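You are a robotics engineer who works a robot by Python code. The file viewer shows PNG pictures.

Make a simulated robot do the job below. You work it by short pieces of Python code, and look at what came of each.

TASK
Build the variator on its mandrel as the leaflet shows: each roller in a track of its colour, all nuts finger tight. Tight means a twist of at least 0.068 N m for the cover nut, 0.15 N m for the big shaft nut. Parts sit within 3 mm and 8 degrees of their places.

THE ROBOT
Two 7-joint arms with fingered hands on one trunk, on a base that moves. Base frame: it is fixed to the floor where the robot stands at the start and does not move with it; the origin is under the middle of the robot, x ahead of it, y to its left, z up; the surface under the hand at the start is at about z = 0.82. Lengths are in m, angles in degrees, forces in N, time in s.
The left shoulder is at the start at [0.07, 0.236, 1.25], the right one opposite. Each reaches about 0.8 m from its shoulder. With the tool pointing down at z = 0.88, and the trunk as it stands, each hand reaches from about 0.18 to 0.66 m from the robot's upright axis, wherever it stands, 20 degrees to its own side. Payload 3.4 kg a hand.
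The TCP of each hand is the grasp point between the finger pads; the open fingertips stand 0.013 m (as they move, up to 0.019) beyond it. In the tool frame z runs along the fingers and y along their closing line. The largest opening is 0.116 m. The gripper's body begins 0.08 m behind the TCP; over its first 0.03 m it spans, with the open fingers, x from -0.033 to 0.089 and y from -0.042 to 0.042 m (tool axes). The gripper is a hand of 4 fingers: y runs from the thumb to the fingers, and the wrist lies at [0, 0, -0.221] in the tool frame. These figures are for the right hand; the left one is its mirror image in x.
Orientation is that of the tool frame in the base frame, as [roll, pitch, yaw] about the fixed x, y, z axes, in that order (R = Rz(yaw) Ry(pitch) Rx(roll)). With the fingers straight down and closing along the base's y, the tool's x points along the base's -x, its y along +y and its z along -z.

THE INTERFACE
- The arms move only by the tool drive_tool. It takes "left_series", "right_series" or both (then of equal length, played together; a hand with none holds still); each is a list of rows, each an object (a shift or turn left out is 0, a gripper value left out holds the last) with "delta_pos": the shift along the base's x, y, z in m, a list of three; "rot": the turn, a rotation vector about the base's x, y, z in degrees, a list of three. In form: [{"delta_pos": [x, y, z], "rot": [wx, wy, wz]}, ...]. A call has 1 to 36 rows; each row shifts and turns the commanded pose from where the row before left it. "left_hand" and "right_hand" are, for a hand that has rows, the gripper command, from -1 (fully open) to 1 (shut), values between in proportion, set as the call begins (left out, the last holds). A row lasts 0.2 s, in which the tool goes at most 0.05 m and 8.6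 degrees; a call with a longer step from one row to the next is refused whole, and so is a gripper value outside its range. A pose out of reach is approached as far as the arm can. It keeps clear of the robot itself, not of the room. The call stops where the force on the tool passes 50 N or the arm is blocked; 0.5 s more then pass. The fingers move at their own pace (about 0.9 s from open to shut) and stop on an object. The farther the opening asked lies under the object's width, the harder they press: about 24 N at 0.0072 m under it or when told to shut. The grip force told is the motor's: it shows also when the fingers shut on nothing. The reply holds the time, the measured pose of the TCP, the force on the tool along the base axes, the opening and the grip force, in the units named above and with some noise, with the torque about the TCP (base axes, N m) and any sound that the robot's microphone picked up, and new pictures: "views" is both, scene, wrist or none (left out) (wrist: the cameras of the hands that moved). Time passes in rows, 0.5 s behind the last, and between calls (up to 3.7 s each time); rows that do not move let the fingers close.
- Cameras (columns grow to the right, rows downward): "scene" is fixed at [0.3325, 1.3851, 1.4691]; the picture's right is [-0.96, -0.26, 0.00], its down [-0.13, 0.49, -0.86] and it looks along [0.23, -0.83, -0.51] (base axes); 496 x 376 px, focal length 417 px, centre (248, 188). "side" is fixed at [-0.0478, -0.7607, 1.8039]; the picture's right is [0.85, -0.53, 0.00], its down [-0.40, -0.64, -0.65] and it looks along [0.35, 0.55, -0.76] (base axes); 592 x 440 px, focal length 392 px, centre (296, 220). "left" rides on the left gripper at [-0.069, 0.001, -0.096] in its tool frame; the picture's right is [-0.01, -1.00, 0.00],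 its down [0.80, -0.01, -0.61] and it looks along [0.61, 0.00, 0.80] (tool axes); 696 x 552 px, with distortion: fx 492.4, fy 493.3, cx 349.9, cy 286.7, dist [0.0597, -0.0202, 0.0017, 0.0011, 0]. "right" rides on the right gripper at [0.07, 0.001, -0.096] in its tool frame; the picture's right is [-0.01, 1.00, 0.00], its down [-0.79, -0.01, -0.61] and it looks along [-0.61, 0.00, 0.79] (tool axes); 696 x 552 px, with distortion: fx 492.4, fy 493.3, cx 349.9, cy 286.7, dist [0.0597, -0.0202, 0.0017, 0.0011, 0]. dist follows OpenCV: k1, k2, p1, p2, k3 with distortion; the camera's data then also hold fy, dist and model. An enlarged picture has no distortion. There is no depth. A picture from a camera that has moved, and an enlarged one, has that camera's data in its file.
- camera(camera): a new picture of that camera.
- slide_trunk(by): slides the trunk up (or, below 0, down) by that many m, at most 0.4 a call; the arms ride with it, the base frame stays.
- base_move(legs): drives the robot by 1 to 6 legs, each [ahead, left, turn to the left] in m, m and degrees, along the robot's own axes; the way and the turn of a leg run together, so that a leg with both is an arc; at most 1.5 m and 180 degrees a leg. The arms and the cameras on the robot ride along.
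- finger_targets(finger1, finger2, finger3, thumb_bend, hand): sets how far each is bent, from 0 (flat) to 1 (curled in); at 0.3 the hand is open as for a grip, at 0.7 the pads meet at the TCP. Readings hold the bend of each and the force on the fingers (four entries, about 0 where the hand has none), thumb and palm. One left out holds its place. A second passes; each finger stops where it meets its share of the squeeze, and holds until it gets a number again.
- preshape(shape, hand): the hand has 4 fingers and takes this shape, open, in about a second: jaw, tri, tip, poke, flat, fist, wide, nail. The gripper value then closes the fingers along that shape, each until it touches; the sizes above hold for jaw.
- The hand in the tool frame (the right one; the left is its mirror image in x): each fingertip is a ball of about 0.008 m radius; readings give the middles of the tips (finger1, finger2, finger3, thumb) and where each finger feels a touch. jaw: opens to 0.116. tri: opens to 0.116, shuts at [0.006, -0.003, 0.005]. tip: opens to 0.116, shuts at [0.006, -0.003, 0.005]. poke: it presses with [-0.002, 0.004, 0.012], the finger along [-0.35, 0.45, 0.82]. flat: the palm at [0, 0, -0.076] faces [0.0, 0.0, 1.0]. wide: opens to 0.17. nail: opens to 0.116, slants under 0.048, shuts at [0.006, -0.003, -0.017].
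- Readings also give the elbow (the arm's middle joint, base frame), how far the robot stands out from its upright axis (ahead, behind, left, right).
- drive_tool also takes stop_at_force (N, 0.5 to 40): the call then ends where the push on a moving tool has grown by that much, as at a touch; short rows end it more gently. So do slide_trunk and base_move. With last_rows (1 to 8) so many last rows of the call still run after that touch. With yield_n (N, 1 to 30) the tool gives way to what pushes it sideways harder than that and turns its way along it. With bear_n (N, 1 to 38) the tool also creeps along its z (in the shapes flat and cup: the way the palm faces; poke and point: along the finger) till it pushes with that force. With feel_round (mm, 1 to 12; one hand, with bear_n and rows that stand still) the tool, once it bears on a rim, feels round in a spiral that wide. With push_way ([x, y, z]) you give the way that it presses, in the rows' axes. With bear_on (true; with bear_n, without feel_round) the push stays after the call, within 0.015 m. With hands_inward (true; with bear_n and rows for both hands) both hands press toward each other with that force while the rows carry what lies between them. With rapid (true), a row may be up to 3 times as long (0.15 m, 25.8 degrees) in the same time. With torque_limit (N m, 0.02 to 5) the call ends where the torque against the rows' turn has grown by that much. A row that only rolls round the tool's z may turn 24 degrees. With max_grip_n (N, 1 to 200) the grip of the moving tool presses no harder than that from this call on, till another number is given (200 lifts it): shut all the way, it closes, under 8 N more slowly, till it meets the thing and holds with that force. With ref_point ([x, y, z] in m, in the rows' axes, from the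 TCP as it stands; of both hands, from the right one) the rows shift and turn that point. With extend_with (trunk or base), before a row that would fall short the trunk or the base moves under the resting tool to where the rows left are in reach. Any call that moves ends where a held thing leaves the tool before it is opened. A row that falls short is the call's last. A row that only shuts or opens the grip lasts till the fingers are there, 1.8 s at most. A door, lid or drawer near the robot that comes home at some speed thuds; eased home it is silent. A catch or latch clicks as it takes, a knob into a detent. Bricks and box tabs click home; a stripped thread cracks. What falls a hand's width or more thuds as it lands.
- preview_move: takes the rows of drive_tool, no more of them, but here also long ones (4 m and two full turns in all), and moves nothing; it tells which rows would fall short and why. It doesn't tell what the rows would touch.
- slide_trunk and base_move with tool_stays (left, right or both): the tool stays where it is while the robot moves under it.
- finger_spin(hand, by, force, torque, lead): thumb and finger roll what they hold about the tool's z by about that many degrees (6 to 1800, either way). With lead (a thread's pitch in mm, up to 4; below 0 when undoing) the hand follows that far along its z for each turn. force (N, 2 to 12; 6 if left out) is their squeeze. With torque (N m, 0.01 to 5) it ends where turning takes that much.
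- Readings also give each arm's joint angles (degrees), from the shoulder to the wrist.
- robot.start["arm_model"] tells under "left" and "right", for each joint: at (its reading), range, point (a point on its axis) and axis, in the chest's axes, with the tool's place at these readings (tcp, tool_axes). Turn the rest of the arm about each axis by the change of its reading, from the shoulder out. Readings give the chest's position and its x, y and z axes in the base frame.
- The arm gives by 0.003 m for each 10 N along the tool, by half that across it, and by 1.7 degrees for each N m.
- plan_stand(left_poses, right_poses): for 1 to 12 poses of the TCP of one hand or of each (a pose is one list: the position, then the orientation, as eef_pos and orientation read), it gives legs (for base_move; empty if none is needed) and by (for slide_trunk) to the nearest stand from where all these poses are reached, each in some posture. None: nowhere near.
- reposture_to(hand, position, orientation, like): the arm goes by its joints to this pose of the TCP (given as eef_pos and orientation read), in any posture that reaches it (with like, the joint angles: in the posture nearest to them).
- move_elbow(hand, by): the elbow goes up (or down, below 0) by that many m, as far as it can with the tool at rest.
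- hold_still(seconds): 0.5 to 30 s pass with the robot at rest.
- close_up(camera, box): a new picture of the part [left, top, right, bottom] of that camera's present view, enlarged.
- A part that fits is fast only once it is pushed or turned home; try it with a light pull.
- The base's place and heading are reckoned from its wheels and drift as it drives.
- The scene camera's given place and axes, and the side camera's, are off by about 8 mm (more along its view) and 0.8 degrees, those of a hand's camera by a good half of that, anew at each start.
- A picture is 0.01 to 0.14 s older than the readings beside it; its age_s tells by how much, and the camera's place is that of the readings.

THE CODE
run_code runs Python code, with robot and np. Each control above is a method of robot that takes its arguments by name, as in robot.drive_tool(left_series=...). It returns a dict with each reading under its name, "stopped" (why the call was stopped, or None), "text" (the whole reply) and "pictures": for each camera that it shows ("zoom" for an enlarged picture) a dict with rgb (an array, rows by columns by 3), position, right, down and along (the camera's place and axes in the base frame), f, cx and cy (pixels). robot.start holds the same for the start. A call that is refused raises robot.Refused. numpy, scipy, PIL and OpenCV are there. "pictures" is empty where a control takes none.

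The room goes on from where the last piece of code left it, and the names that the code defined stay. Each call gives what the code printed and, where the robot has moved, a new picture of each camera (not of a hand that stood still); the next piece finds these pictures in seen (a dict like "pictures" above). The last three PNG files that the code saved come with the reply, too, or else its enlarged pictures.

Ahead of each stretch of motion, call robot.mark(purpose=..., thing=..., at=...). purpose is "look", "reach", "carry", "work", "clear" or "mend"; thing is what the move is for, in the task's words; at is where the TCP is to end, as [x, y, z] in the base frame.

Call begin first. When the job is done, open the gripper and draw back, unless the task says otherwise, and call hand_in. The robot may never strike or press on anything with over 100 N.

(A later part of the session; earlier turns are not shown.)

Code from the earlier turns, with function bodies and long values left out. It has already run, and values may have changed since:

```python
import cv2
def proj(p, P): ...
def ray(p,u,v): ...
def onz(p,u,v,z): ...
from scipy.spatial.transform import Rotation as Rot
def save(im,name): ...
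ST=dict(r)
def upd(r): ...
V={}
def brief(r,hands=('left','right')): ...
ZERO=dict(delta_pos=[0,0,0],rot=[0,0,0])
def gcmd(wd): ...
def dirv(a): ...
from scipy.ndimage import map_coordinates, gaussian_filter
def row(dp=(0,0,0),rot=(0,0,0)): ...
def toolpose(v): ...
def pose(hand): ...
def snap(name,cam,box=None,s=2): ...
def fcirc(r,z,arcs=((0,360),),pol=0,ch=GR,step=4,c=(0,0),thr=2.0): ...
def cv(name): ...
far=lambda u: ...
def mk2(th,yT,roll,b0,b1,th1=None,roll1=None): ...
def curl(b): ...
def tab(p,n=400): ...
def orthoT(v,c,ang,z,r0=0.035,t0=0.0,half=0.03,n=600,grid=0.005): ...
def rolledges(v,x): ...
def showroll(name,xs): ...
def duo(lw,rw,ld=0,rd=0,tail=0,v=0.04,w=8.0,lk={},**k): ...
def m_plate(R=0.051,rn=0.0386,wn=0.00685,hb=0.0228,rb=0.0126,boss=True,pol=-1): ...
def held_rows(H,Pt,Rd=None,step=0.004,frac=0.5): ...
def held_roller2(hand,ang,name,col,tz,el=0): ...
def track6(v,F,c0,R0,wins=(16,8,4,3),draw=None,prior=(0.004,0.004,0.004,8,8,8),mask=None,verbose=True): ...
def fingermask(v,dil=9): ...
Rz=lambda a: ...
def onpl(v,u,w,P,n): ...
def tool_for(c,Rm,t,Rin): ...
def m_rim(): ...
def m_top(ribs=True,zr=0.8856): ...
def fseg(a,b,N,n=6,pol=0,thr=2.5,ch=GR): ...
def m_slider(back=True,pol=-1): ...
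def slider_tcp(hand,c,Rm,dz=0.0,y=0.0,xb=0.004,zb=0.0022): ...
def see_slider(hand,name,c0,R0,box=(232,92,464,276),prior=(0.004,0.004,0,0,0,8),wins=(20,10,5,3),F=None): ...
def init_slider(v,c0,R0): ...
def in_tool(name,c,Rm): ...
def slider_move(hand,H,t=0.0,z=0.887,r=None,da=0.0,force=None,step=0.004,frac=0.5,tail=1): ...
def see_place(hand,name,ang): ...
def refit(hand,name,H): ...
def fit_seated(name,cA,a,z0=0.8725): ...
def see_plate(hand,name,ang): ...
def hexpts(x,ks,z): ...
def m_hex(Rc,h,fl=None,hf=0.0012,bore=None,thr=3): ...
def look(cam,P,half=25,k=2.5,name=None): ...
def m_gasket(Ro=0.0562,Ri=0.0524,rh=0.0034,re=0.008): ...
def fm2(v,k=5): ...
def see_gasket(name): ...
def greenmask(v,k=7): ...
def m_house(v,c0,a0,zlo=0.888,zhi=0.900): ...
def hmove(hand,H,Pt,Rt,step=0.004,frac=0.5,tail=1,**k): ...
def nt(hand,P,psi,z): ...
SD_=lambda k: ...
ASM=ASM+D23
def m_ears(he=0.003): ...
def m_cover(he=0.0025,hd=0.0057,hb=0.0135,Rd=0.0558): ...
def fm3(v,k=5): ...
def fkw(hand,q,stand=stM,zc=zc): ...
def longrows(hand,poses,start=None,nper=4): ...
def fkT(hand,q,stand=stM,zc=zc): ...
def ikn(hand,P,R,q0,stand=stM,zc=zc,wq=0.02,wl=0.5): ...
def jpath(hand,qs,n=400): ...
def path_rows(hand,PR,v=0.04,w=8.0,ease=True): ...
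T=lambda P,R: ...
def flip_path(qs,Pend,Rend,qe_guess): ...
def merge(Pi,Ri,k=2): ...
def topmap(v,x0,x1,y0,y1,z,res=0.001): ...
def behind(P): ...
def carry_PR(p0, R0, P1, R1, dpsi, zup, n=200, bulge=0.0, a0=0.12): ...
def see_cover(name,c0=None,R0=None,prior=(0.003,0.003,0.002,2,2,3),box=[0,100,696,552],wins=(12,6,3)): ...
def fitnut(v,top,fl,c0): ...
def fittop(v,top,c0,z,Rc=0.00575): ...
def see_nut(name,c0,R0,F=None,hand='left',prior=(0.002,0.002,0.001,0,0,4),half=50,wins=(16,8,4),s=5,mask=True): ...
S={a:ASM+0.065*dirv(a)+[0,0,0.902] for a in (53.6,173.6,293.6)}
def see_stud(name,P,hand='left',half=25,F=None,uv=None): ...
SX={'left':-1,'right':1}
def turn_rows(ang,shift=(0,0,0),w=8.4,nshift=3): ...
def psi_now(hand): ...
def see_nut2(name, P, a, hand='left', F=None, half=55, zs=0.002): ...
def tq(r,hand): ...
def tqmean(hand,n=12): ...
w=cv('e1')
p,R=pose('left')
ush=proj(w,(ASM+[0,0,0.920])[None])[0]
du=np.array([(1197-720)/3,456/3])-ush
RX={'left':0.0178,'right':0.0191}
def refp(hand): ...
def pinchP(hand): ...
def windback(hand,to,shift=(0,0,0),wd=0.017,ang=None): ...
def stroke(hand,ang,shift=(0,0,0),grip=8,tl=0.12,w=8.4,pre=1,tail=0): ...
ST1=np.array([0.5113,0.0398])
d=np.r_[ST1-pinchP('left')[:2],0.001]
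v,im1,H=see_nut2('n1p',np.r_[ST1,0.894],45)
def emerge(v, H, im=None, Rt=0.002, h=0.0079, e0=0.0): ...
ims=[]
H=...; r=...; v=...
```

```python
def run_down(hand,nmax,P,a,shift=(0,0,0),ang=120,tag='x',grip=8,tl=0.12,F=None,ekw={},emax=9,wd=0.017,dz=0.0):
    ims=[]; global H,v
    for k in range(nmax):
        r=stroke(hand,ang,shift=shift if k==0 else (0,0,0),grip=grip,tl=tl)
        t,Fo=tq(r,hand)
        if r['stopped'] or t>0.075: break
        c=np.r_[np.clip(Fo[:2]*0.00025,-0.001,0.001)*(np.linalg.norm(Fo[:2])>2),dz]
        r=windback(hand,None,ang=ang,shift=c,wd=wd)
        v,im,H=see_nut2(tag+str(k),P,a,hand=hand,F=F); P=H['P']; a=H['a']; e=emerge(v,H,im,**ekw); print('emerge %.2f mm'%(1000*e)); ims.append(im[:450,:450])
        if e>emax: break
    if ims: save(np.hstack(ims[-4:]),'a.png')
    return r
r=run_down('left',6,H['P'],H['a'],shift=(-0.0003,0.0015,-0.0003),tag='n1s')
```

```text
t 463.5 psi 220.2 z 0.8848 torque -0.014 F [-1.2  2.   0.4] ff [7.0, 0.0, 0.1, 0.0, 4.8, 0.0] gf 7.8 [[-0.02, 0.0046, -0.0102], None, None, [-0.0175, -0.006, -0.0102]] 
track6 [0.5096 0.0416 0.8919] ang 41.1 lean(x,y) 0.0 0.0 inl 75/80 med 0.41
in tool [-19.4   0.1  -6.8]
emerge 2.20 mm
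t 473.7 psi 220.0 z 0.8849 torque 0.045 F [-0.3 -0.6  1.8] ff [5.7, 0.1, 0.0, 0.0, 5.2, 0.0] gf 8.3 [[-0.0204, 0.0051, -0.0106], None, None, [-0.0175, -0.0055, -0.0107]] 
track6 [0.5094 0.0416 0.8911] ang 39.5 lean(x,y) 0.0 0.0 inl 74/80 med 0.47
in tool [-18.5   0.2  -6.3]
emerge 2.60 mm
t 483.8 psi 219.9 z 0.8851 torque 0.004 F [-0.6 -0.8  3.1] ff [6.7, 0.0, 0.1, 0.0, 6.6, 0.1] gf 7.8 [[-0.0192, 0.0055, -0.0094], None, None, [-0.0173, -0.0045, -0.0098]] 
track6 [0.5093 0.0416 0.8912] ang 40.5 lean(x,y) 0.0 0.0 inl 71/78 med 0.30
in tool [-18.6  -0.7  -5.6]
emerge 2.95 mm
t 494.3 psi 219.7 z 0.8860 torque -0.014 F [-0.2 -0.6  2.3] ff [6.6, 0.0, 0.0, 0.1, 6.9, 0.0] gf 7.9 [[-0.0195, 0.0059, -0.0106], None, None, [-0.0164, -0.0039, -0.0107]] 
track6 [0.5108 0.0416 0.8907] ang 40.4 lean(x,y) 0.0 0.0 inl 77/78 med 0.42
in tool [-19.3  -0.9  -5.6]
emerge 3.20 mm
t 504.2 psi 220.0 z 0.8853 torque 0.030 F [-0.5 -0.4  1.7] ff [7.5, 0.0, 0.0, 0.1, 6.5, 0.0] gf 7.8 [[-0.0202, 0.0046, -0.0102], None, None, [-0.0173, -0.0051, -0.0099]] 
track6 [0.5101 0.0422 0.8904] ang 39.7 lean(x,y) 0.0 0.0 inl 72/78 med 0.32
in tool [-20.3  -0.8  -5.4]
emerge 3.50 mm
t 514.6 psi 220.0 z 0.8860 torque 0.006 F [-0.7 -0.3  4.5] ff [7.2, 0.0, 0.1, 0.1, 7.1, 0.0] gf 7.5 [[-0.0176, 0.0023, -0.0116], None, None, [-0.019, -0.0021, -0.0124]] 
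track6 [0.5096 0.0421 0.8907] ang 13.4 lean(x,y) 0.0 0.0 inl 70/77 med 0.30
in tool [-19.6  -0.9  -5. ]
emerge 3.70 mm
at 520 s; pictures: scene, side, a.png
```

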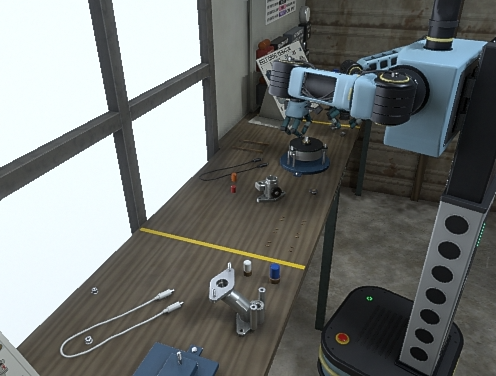

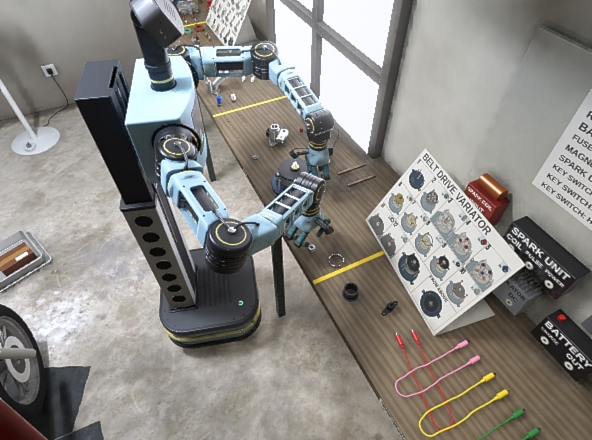

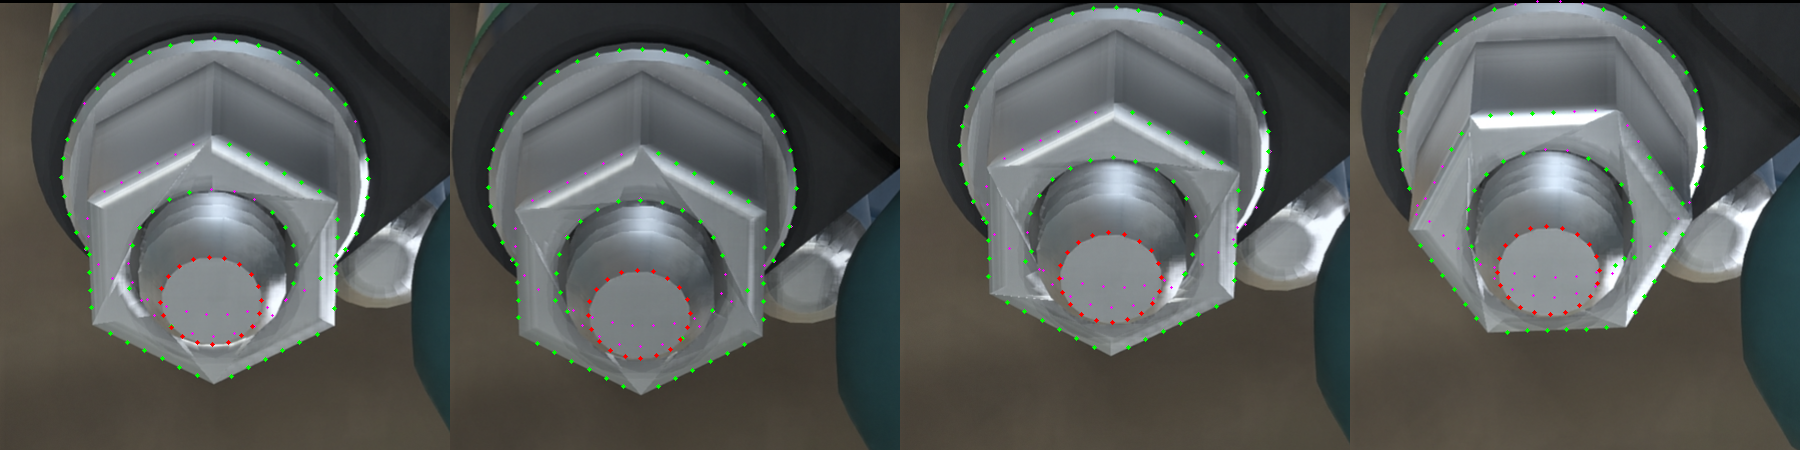

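```python
print(list(robot.camera(camera='scene').keys()))
robot.mark(purpose='work',thing='small flange nut 1',at=[0.523,0.027,0.8835])
d=H['R'].apply([H['t'][0][0]+0.019,H['t'][0][1]+0.0003,0]); print(d)
rows=turn_rows(313.4-psi_now('left'),(d[0],d[1],0))+[row((0,0,-0.0022)),ZERO]
r=upd(robot.drive_tool(left_series=rows,ref_point=refp('left'))); brief(r,('left',))
v,im,H=see_nut2('n1t',H['P'],H['a']); save(im,'a.png')
```

```text
['stopped', 'text', 'taken', 'pictures']
[-0.0003  0.0008  0.    ]
left [0.5218, 0.0271, 0.8823] [179.9, 0.3, -47.0] psi -47.0 F [0.1, 0.6, 0.5] M [-0.03, -0.04, 0.01] w 0.0173 gf 0.0 q [90.3, 1.4, -102.7, 73.2, -85.8, 77.9, 136.3]
  > left joints allow a turn about the tool's z of: [300.0, -40.0]
track6 [0.5095 0.0418 0.8903] ang 13.4 lean(x,y) 0.0 0.0 inl 78/78 med 0.32
in tool [-19.2  -0.1  -7.4]
at 526 s; pictures: scene, left, side, a.png
```

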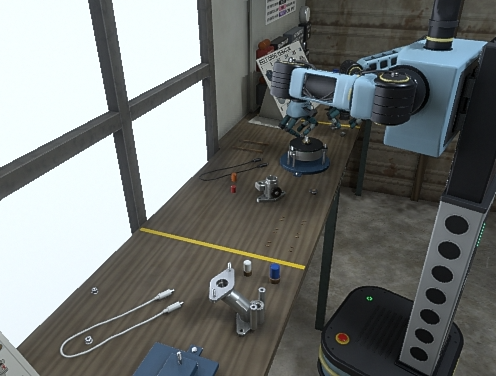

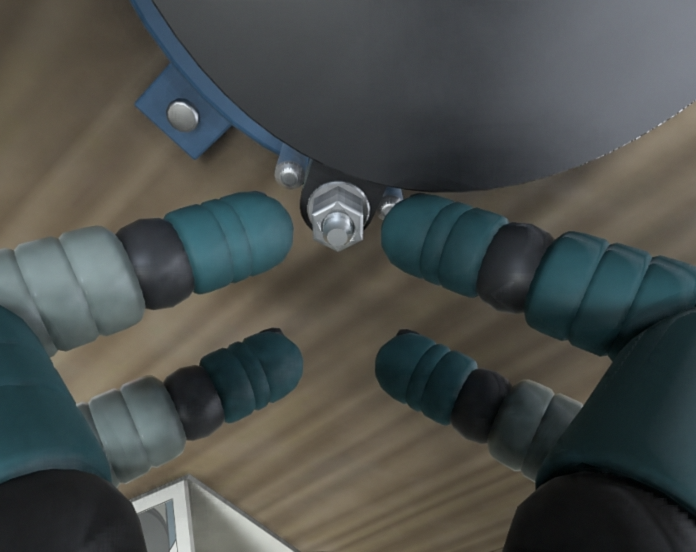

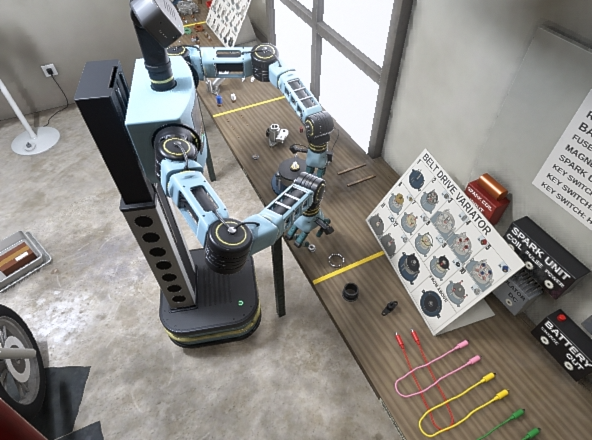

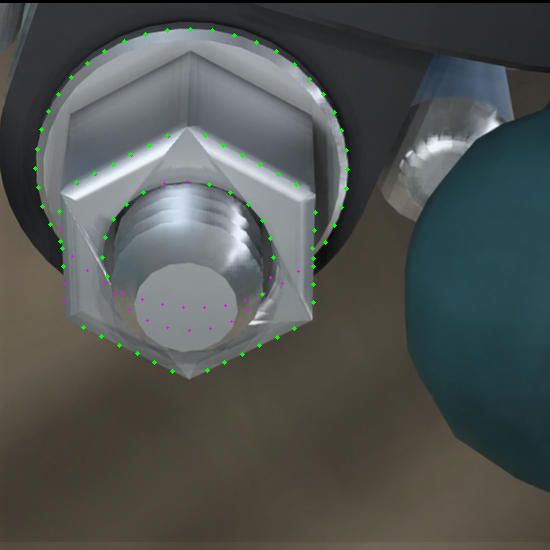

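```python
r=stroke('left',40,grip=16,tl=0.13,w=3,pre=2); print(r['left_fingertips'],r['left_moment'])
v,im,H=see_nut2('n1u',H['P'],H['a']-(313.4-psi_now('left'))*0.7); save(im,'a.png')
```

```text
t 530.2 psi 273.2 z 0.8848 torque -0.014 F [-0.2 -0.4  6.9] ff [0.0, 0.0, 0.0, 0.0, 1.0, 0.0] gf 11.7 [None, None, None, [-0.0151, -0.0033, -0.0119]] 
[[-0.0193, 0.0092, -0.0181], [0.0185, 0.0066, -0.0176], [0.0187, -0.0076, -0.0168], [-0.0197, -0.0071, -0.0191]] [0.17, 0.01, -0.01]
track6 [0.5079 0.0445 0.8907] ang 6.4 lean(x,y) 0.0 0.0 inl 6/6 med 0.47
in tool [-21.7   3.1  -5.7]
at 530 s; pictures: scene, left, side, a.png
```

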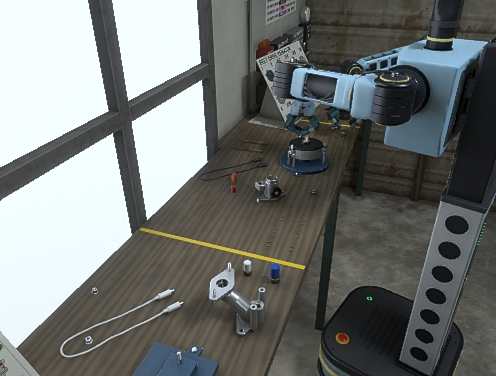

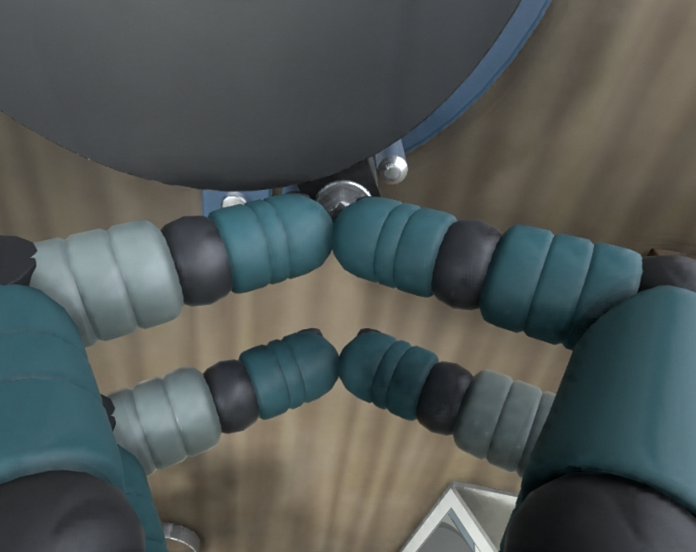

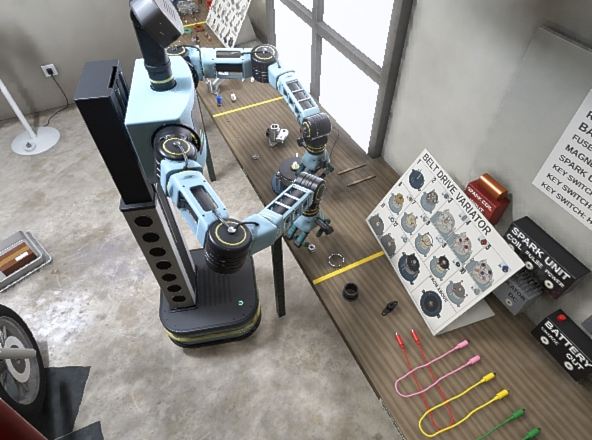

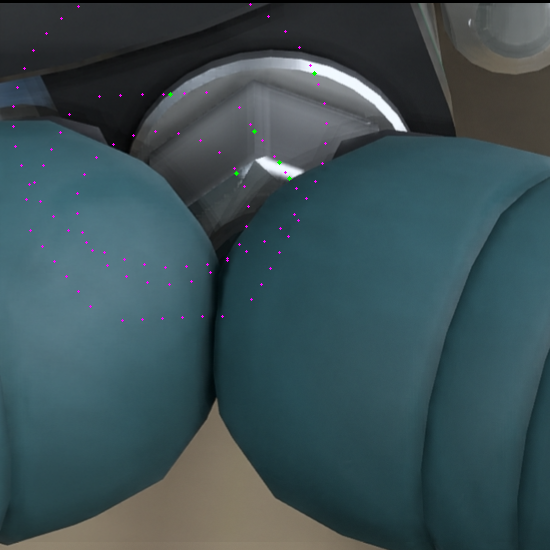

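```python
print(r['text'][:900])
r=windback('left',None,ang=40); brief(r,('left',))
v,im,H=see_nut2('n1v',[0.5095,0.0418,0.8903],37); print(emerge(v,H,im))
save(np.hstack([im,look('scene',S[293.6]-[0,0,0.008],8,550/96,name='e1')[:550]]),'a.png')
```

```text
t: 530.2
left_eef_pos: [0.5115, 0.023, 0.8848]
left_orientation: [-179.7, 0.4, -86.8]
left_contact_force: [-0.2, -0.4, 6.9]
left_moment: [0.17, 0.01, -0.01]
left_width: 0.0001
left_gripper_force: 11.7
left_shape: nail
left_bend: [0.75, 0.75, 0.75, 0.53]
left_finger forces: [0.0, 0.0, 0.0, 0.0, 1.0, 0.0]
left_fingertips: [[-0.0193, 0.0092, -0.0181], [0.0185, 0.0066, -0.0176], [0.0187, -0.0076, -0.0168], [-0.0197, -0.0071, -0.0191]]
left_touch: [-, -, -, [-0.0151, -0.0033, -0.0119]]
left_joint angles: [90.0, 0.1, -102.1, 73.6, -86.8, 78.8, 98.4]
left_elbow: [0.5068, 0.3229, 1.1665]
right_eef_pos: [0.3701, -0.1566, 0.8562]
right_orientation: [-179.7, -0.3, -78.6]
right_contact_force: [-0.9, -0.3, 0.0]
right_moment: [0.0, -0.03, -0.01]
right_width: 0.0341
right_gripper_force: 0.0
right_shape: nail
right_bend: [0.62, 0.62, 0.62, 0.48]
right_finger forces: [0.1, 0.0, 0.0, 0.0, 0.0, 0.0]
right_
left [0.5235, 0.0285, 0.8832] [-179.8, -0.1, -46.5] psi -46.5 F [-0.5, -1.2, 0.0] M [0.0, -0.01, 0.0] w 0.0168 gf 0.1 q [90.2, 1.6, -102.5, 73.6, -86.5, 78.0, 137.0]
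  > left joints allow a turn about the tool's z of: [300.0, -40.0]
track6 [0.5119 0.0428 0.8904] ang 41.8 lean(x,y) 0.0 0.0 inl 70/80 med 0.29
in tool [-18.6  -1.2  -6.9]
0.0038499999999999897
at 534 s; pictures: scene, left, side, a.png
```

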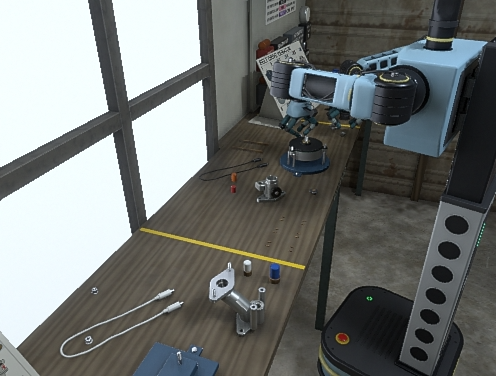

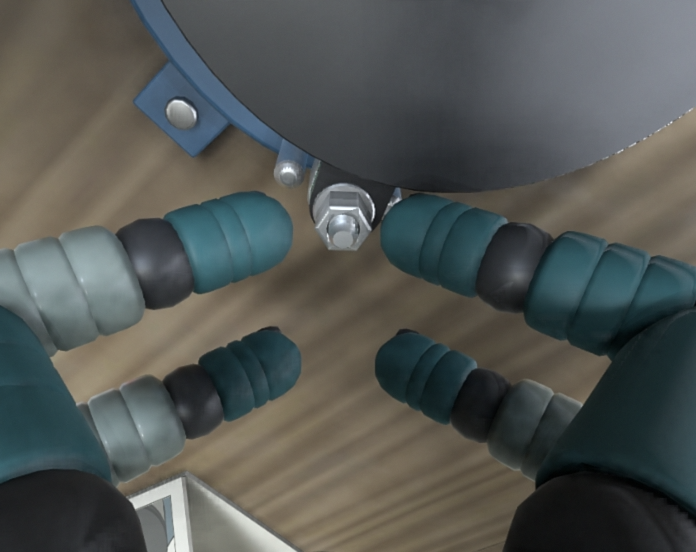

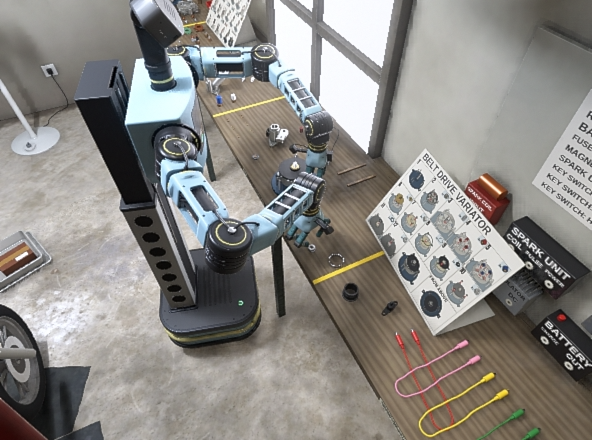

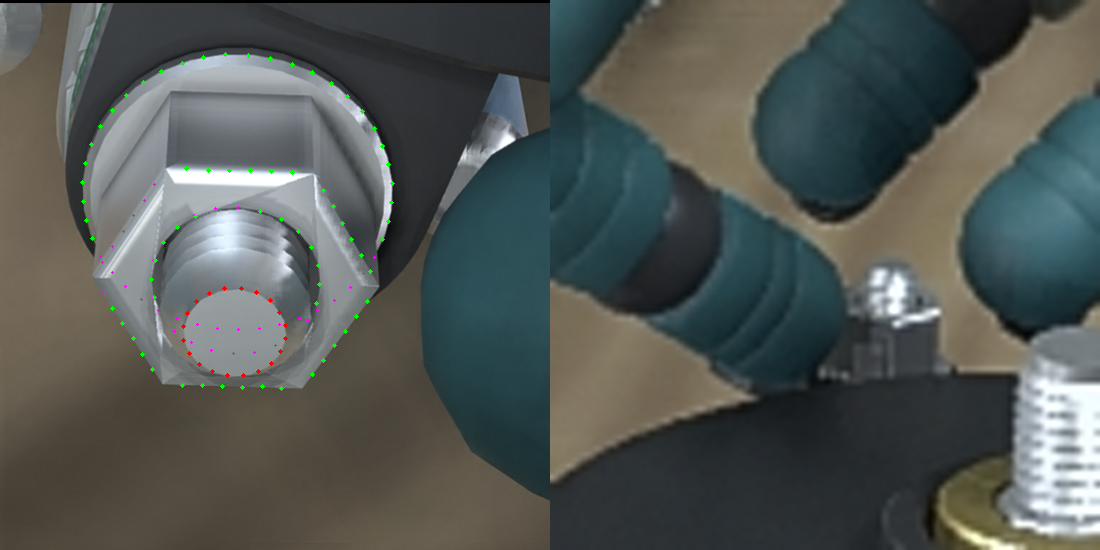

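```python
def hold_tq(hand,n=4):
    o=[]
    for i in range(n):
        q=upd(robot.hold_still(seconds=0.5)); R=Rot.from_euler('xyz',q[hand+'_orientation'],degrees=True); a=R.apply([0.0191*SX[hand],0,-0.010])
        F=np.array(q[hand+'_mean force']); o.append((np.array(q[hand+'_moment'])-np.cross(a,F))[2])
        print('  tq %.3f'%o[-1],F,q[hand+'_finger forces'],q[hand+'_gripper_force'],q.get(hand+'_touch'))
    print('mean torque %.3f'%np.mean(o)); return np.mean(o)
robot.mark(purpose='work',thing='small flange nut 1',at=[0.526,0.030,0.8845])
d=H['R'].apply([H['t'][0][0]+0.0195,H['t'][0][1]+0.0005,0])
rows=[row((d[0],d[1],0.0012))]+turn_rows(341.8-psi_now('left'))+[ZERO]
r=upd(robot.drive_tool(left_series=rows,ref_point=refp('left'))); brief(r,('left',))
v,im0,H=see_nut2('n1w',H['P'],H['a'])
r=stroke('left',25,grip=10,tl=0.15,w=3,pre=2); print(r['left_fingertips'],r['left_moment'])
hold_tq('left',3)
snap('n1x','left',[285,140,395,250],s=5); save(np.hstack([im0,V['n1x']['rgb']]),'a.png')
```

```text
left [0.5281, 0.0345, 0.8835] [-179.6, 0.2, -18.3] psi -18.3 F [0.9, -0.4, 0.9] M [0.04, 0.08, 0.0] w 0.0169 gf 0.0 q [90.6, 2.7, -102.8, 74.0, -85.8, 78.2, 164.3]
  > left joints allow a turn about the tool's z of: [330.0, -10.0]
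track6 [0.5095 0.042  0.8898] ang 41.3 lean(x,y) 0.0 0.0 inl 64/70 med 0.26
in tool [-21.1  -0.3  -5.8]
t 539.1 psi 316.7 z 0.8857 torque 0.063 F [ 0.4 -0.9  5.6] ff [0.2, 0.1, 0.0, 0.0, 0.2, 0.0] gf 10.4  
[[-0.0193, 0.01, -0.0176], [0.0192, 0.0073, -0.0179], [0.0191, -0.0084, -0.0169], [-0.0183, -0.0076, -0.0174]] [0.07, 0.06, 0.07]
  tq 0.054 [ 1.16 -2.22  5.97] [0.2, 0.0, 0.1, 0.0, 0.3, 0.1] 5.3 [None, None, None, [-0.0187, -0.0015, -0.0126]]
  tq 0.027 [ 0.72 -1.62  5.33] [0.1, 0.0, 0.1, 0.0, 0.5, 0.1] 5.3 [None, None, None, [-0.018, -0.0008, -0.0128]]
  tq 0.015 [ 0.59 -1.65  4.99] [0.2, 0.0, 0.0, 0.0, 0.7, 0.0] 5.3 [None, None, None, [-0.0174, -0.0013, -0.0143]]
mean torque 0.032
at 541 s; pictures: scene, left, side, a.png
```

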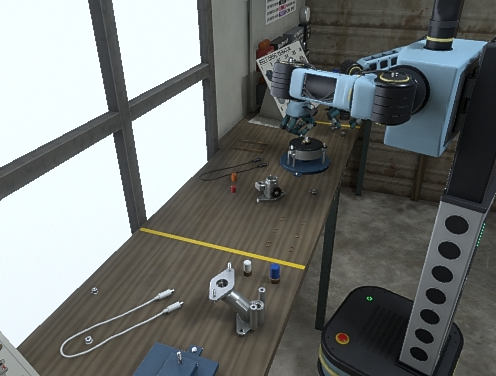

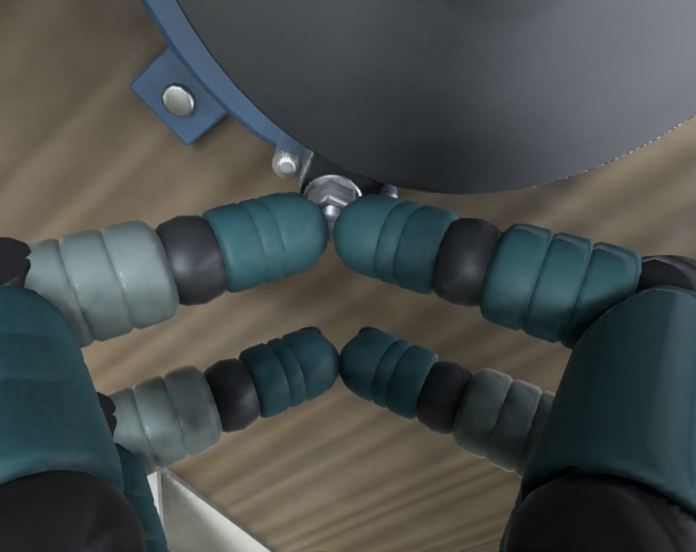

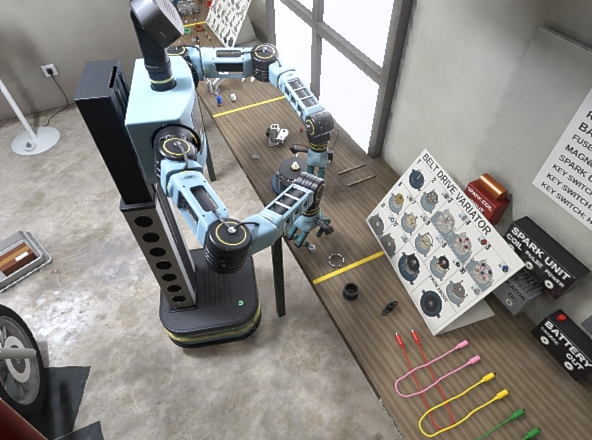

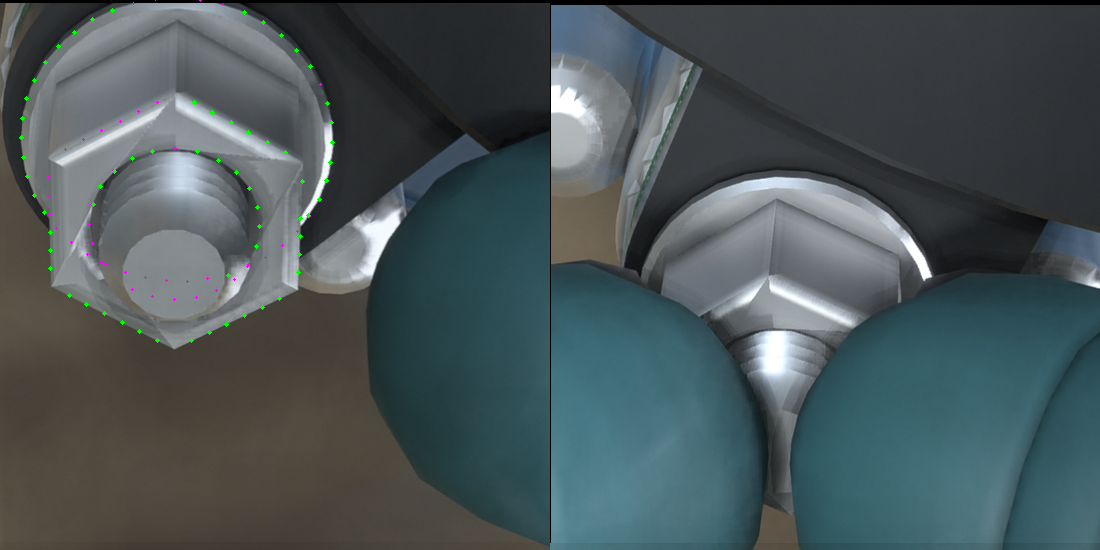

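```python
r=stroke('left',95,grip=8,tl=0.12,pre=1); print(r['left_fingertips'],r['left_moment'])
snap('n1y','left',[285,140,395,250],s=5); save(V['n1y']['rgb'],'a.png')
```

```text
t 543.7 psi 221.5 z 0.8851 torque -0.006 F [-0.6 -0.8  4.4] ff [0.1, 0.0, 0.1, 0.0, 0.1, 0.1] gf 8.1  
[[-0.0193, 0.0085, -0.018], [0.0192, 0.0073, -0.0179], [0.0191, -0.0084, -0.0169], [-0.0199, -0.0077, -0.0169]] [0.1, -0.05, -0.01]
at 544 s; pictures: scene, left, side, a.png
```

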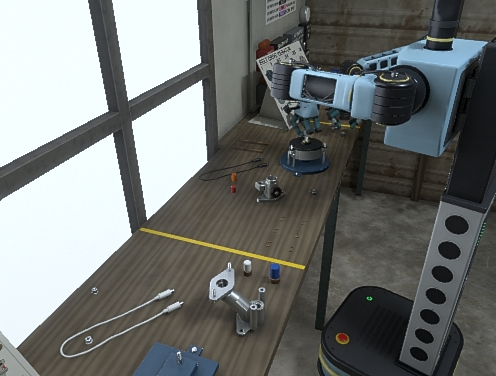

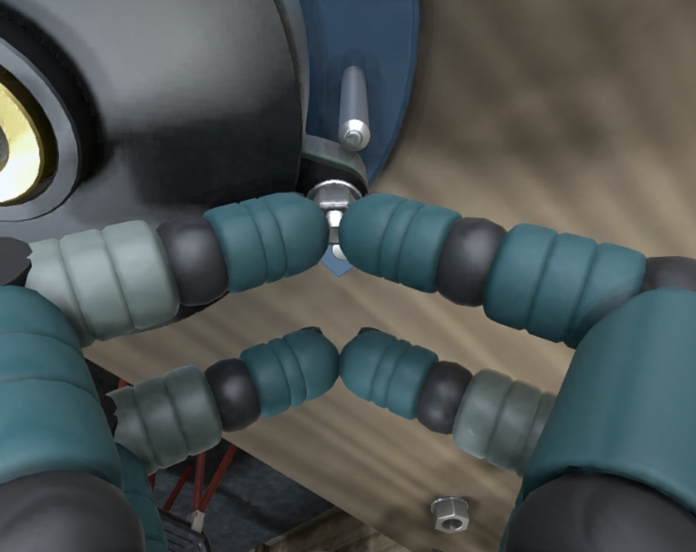

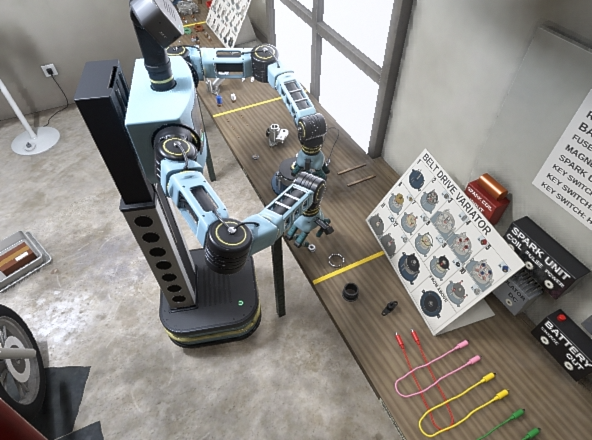

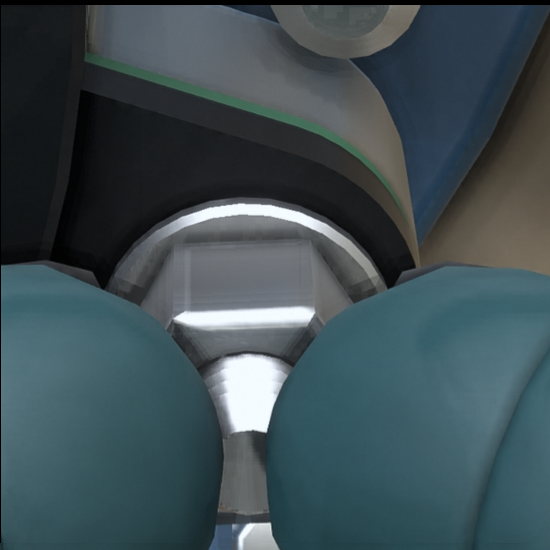

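```python
v=cv('n1y'); im=v['rgb'].copy(); p,R=toolpose(V['n1y'])
FSN2=m_hex(0.00575,0.0079,bore=0.0034)+[fcirc(0.00655,0.0010,pol=0,step=8,thr=3)]+[fseg(0.00575*dirv(60*k)+[0,0,0.0012],0.00575*dirv(60*k+60)+[0,0,0.0012],dirv(60*k+30),n=6,pol=0,thr=2) for k in range(6)]
for f in FSN2: f['pol']=0
for z in (0.889,0.890,0.892):
    c0=onz(v,243,322,z+0.0079)+0.005*dirv(221.5)-[0,0,0.0079]
    im=v['rgb'].copy(); c,Rn=track6(v,FSN2,c0,Rz(221.5+30),wins=(10,5,3),prior=(0.002,0.002,0.003,0,0,4),draw=im,mask=fm3(v)); print((in_tool('n1y',c,Rn)[0]*1000).round(1))
for nm,uv in (('L nail',(50,262)),('L nail tip',(97,272)),('R nail',(465,265)),('R tip',(405,268))):
    d=ray(v,*uv); o=np.array(v['position']); ol=R.inv().apply(o-p); dl=R.inv().apply(d); print(nm,[(ol+(zz-ol[2])/dl[2]*dl).round(4).tolist() for zz in (-0.0095,-0.011)])
snap('n1z','left',[295,165,385,255],s=6)
save(np.hstack([cv2.resize(im,(900,900)),cv2.resize(np.clip((V['n1z']['rgb']/255.)**0.6*255,0,255).astype(np.uint8),(900,900),interpolation=cv2.INTER_CUBIC)]),'a.png')
a=look('scene',S[293.6]-[0,0,0.006],8,9,name='e1'); save(np.clip((a/255.)**0.7*255,0,255).astype(np.uint8),'b.png')
```

```text
track6 [0.5123 0.0408 0.8892] ang -105.6 lean(x,y) 0.0 0.0 inl 28/30 med 0.49
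[-17.8   0.8  -4. ]
track6 [0.5124 0.0409 0.8897] ang -106.2 lean(x,y) 0.0 0.0 inl 29/32 med 0.60
[-18.    0.8  -4.5]
track6 [0.5134 0.0416 0.8923] ang -107.8 lean(x,y) 0.0 0.0 inl 23/31 med 0.95
[-19.2   0.7  -7.1]
L nail [[-0.0239, 0.0086, -0.0095], [-0.0246, 0.0084, -0.011]]
L nail tip [[-0.0234, 0.0067, -0.0095], [-0.0242, 0.0066, -0.011]]
R nail [[-0.024, -0.0082, -0.0095], [-0.0247, -0.0081, -0.011]]
R tip [[-0.0238, -0.0058, -0.0095], [-0.0245, -0.0057, -0.011]]
at 544 s; pictures: a.png, b.png
```

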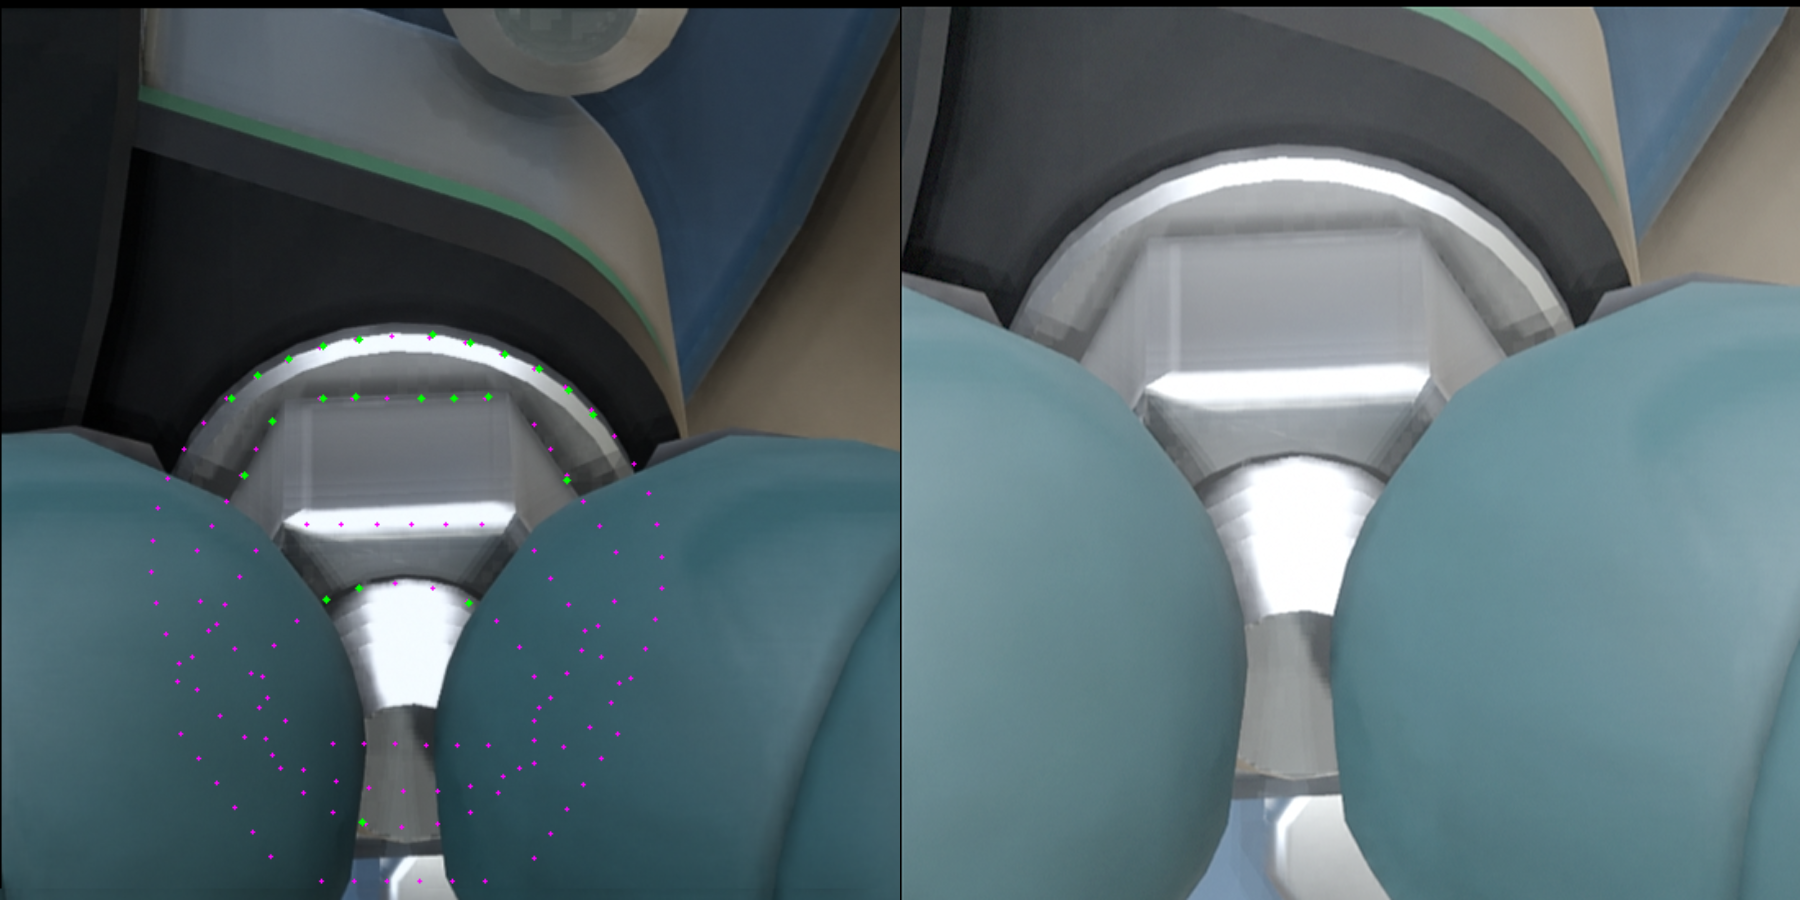

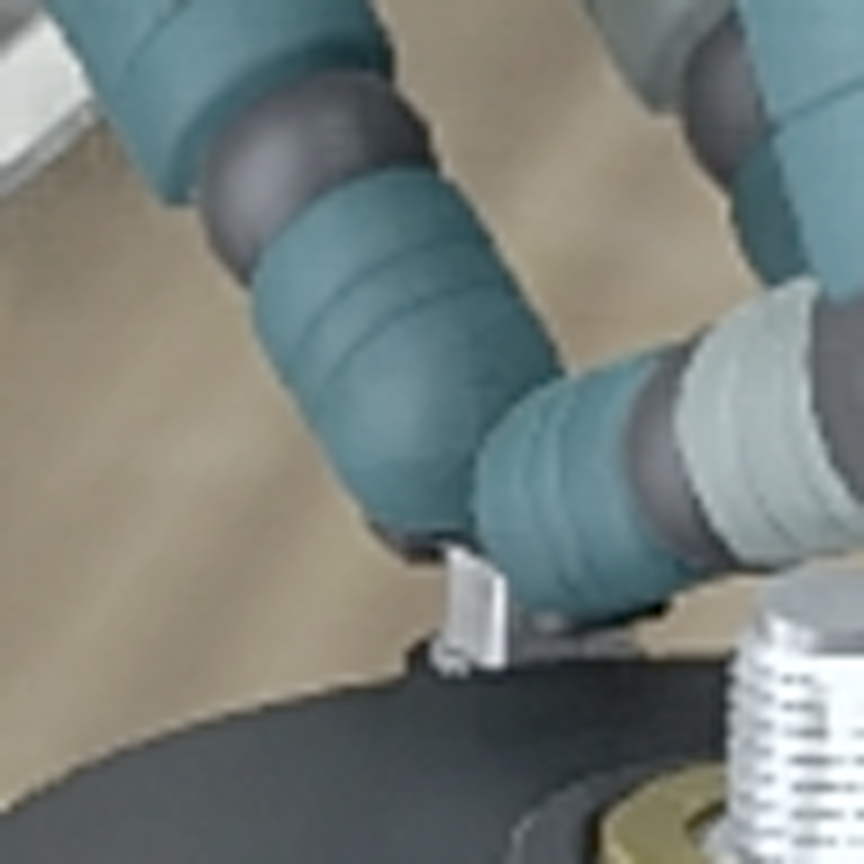

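```python
robot.mark(purpose='reach',thing='small flange nut 1',at=[0.522,0.027,0.912])
rows=[ZERO]+turn_rows(310-psi_now('left'),(0,0,0.029),nshift=9)
r=upd(robot.drive_tool(left_series=rows,left_hand=gcmd(0.03),ref_point=refp('left')))
r=upd(robot.preshape(shape='tip',hand='left')); brief(r,('left',))
v,im,H=see_nut2('n1A',[0.5100,0.0418,0.8897],14); print(emerge(v,H,im,)); 
save(np.hstack([im,look('scene',S[293.6]-[0,0,0.008],8,550/96,name='e1')[:550]]),'a.png')
```

```text
left [0.5227, 0.0276, 0.9137] [-179.9, 0.5, -50.1] psi -50.1 F [-0.4, 0.0, -0.3] M [0.0, -0.03, 0.03] w 0.1147 gf 0.1 q [92.3, 1.9, -99.7, 73.9, -85.0, 81.6, 133.3]
track6 [0.5105 0.0426 0.8913] ang 14.2 lean(x,y) 0.0 0.0 inl 76/86 med 0.39
in tool [-19.6   0.9  22.6]
0.0038999999999999903
at 549 s; pictures: scene, left, side, a.png
```

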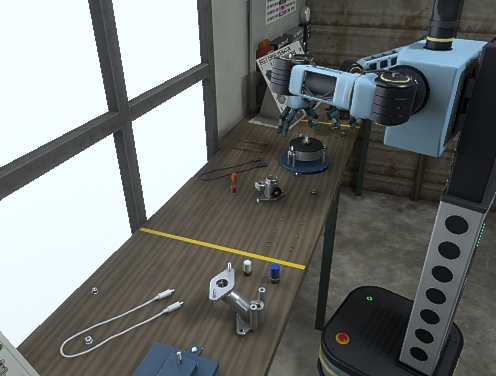

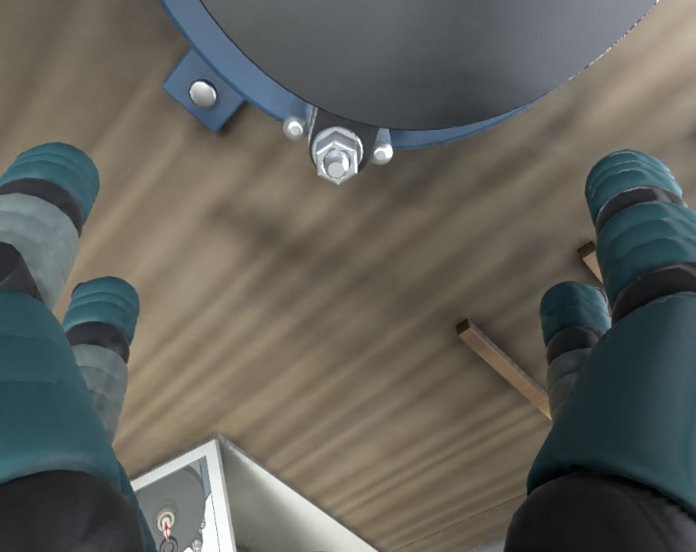

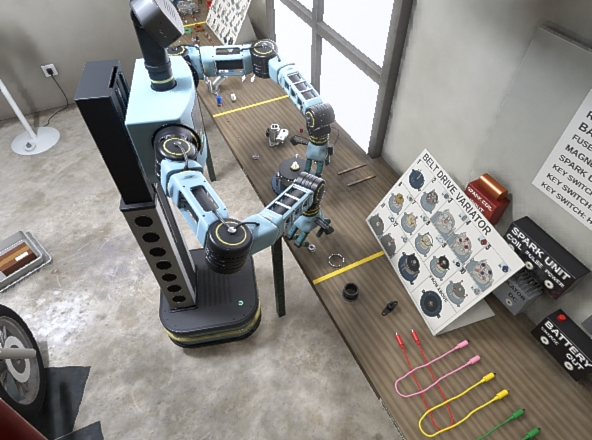

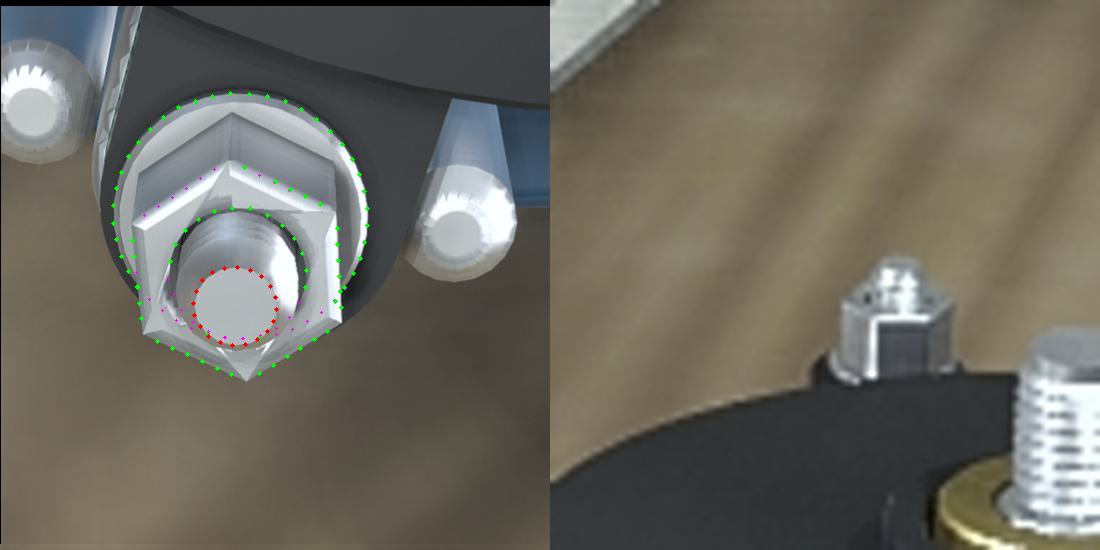

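```python
def refp(hand):
    p,R=pose(hand); return [float(x) for x in R.apply([RX[hand]*SX[hand],0,0.005 if ST[hand+'_shape']=='tip' else -0.018])]
d=H['R'].apply([H['t'][0][0]+0.0192-0.0003,H['t'][0][1]+0.0002,0]); dz=0.9013-ST['left_eef_pos'][2]; print(d,dz)
robot.mark(purpose='work',thing='small flange nut 1',at=[0.522,0.027,0.9013])
rows=[row((d[0]/2,d[1]/2,0)),row((d[0]/2,d[1]/2,0)),row((0,0,dz*0.15)),row((0,0,dz*0.35)),row((0,0,dz*0.3)),row((0,0,dz*0.2)),ZERO]
r=upd(robot.drive_tool(left_series=rows,left_hand=gcmd(0.017),stop_at_force=3)); brief(r,('left',)); print(r['left_fingertips'])
v,im,H=see_nut2('n1B',[0.5105,0.0424,0.8902],14)
save(np.hstack([im,look('scene',S[293.6]-[0,0,0.008],8,550/96,name='e1')[:550]]),'a.png')
```

```text
[-0.0013 -0.0002  0.    ] -0.012399999999999967
left [0.5225, 0.0254, 0.9006] [-179.9, 0.5, -50.1] psi -50.1 F [1.0, 0.6, -0.1] M [0.02, -0.03, 0.01] w 0.0174 gf 0.1 q [91.2, 1.5, -100.5, 73.3, -85.8, 80.5, 133.2]
  > left joints allow a turn about the tool's z of: [300.0, -40.0]
[[-0.0194, 0.016, 0.0045], [0.0194, 0.0159, 0.0045], [0.0189, -0.0164, 0.0046], [-0.019, -0.0169, 0.0046]]
track6 [0.5107 0.0409 0.8902] ang 14.1 lean(x,y) 0.0 0.0 inl 81/83 med 0.32
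in tool [-19.9  -0.2  10.6]
at 552 s; pictures: scene, left, side, a.png
```

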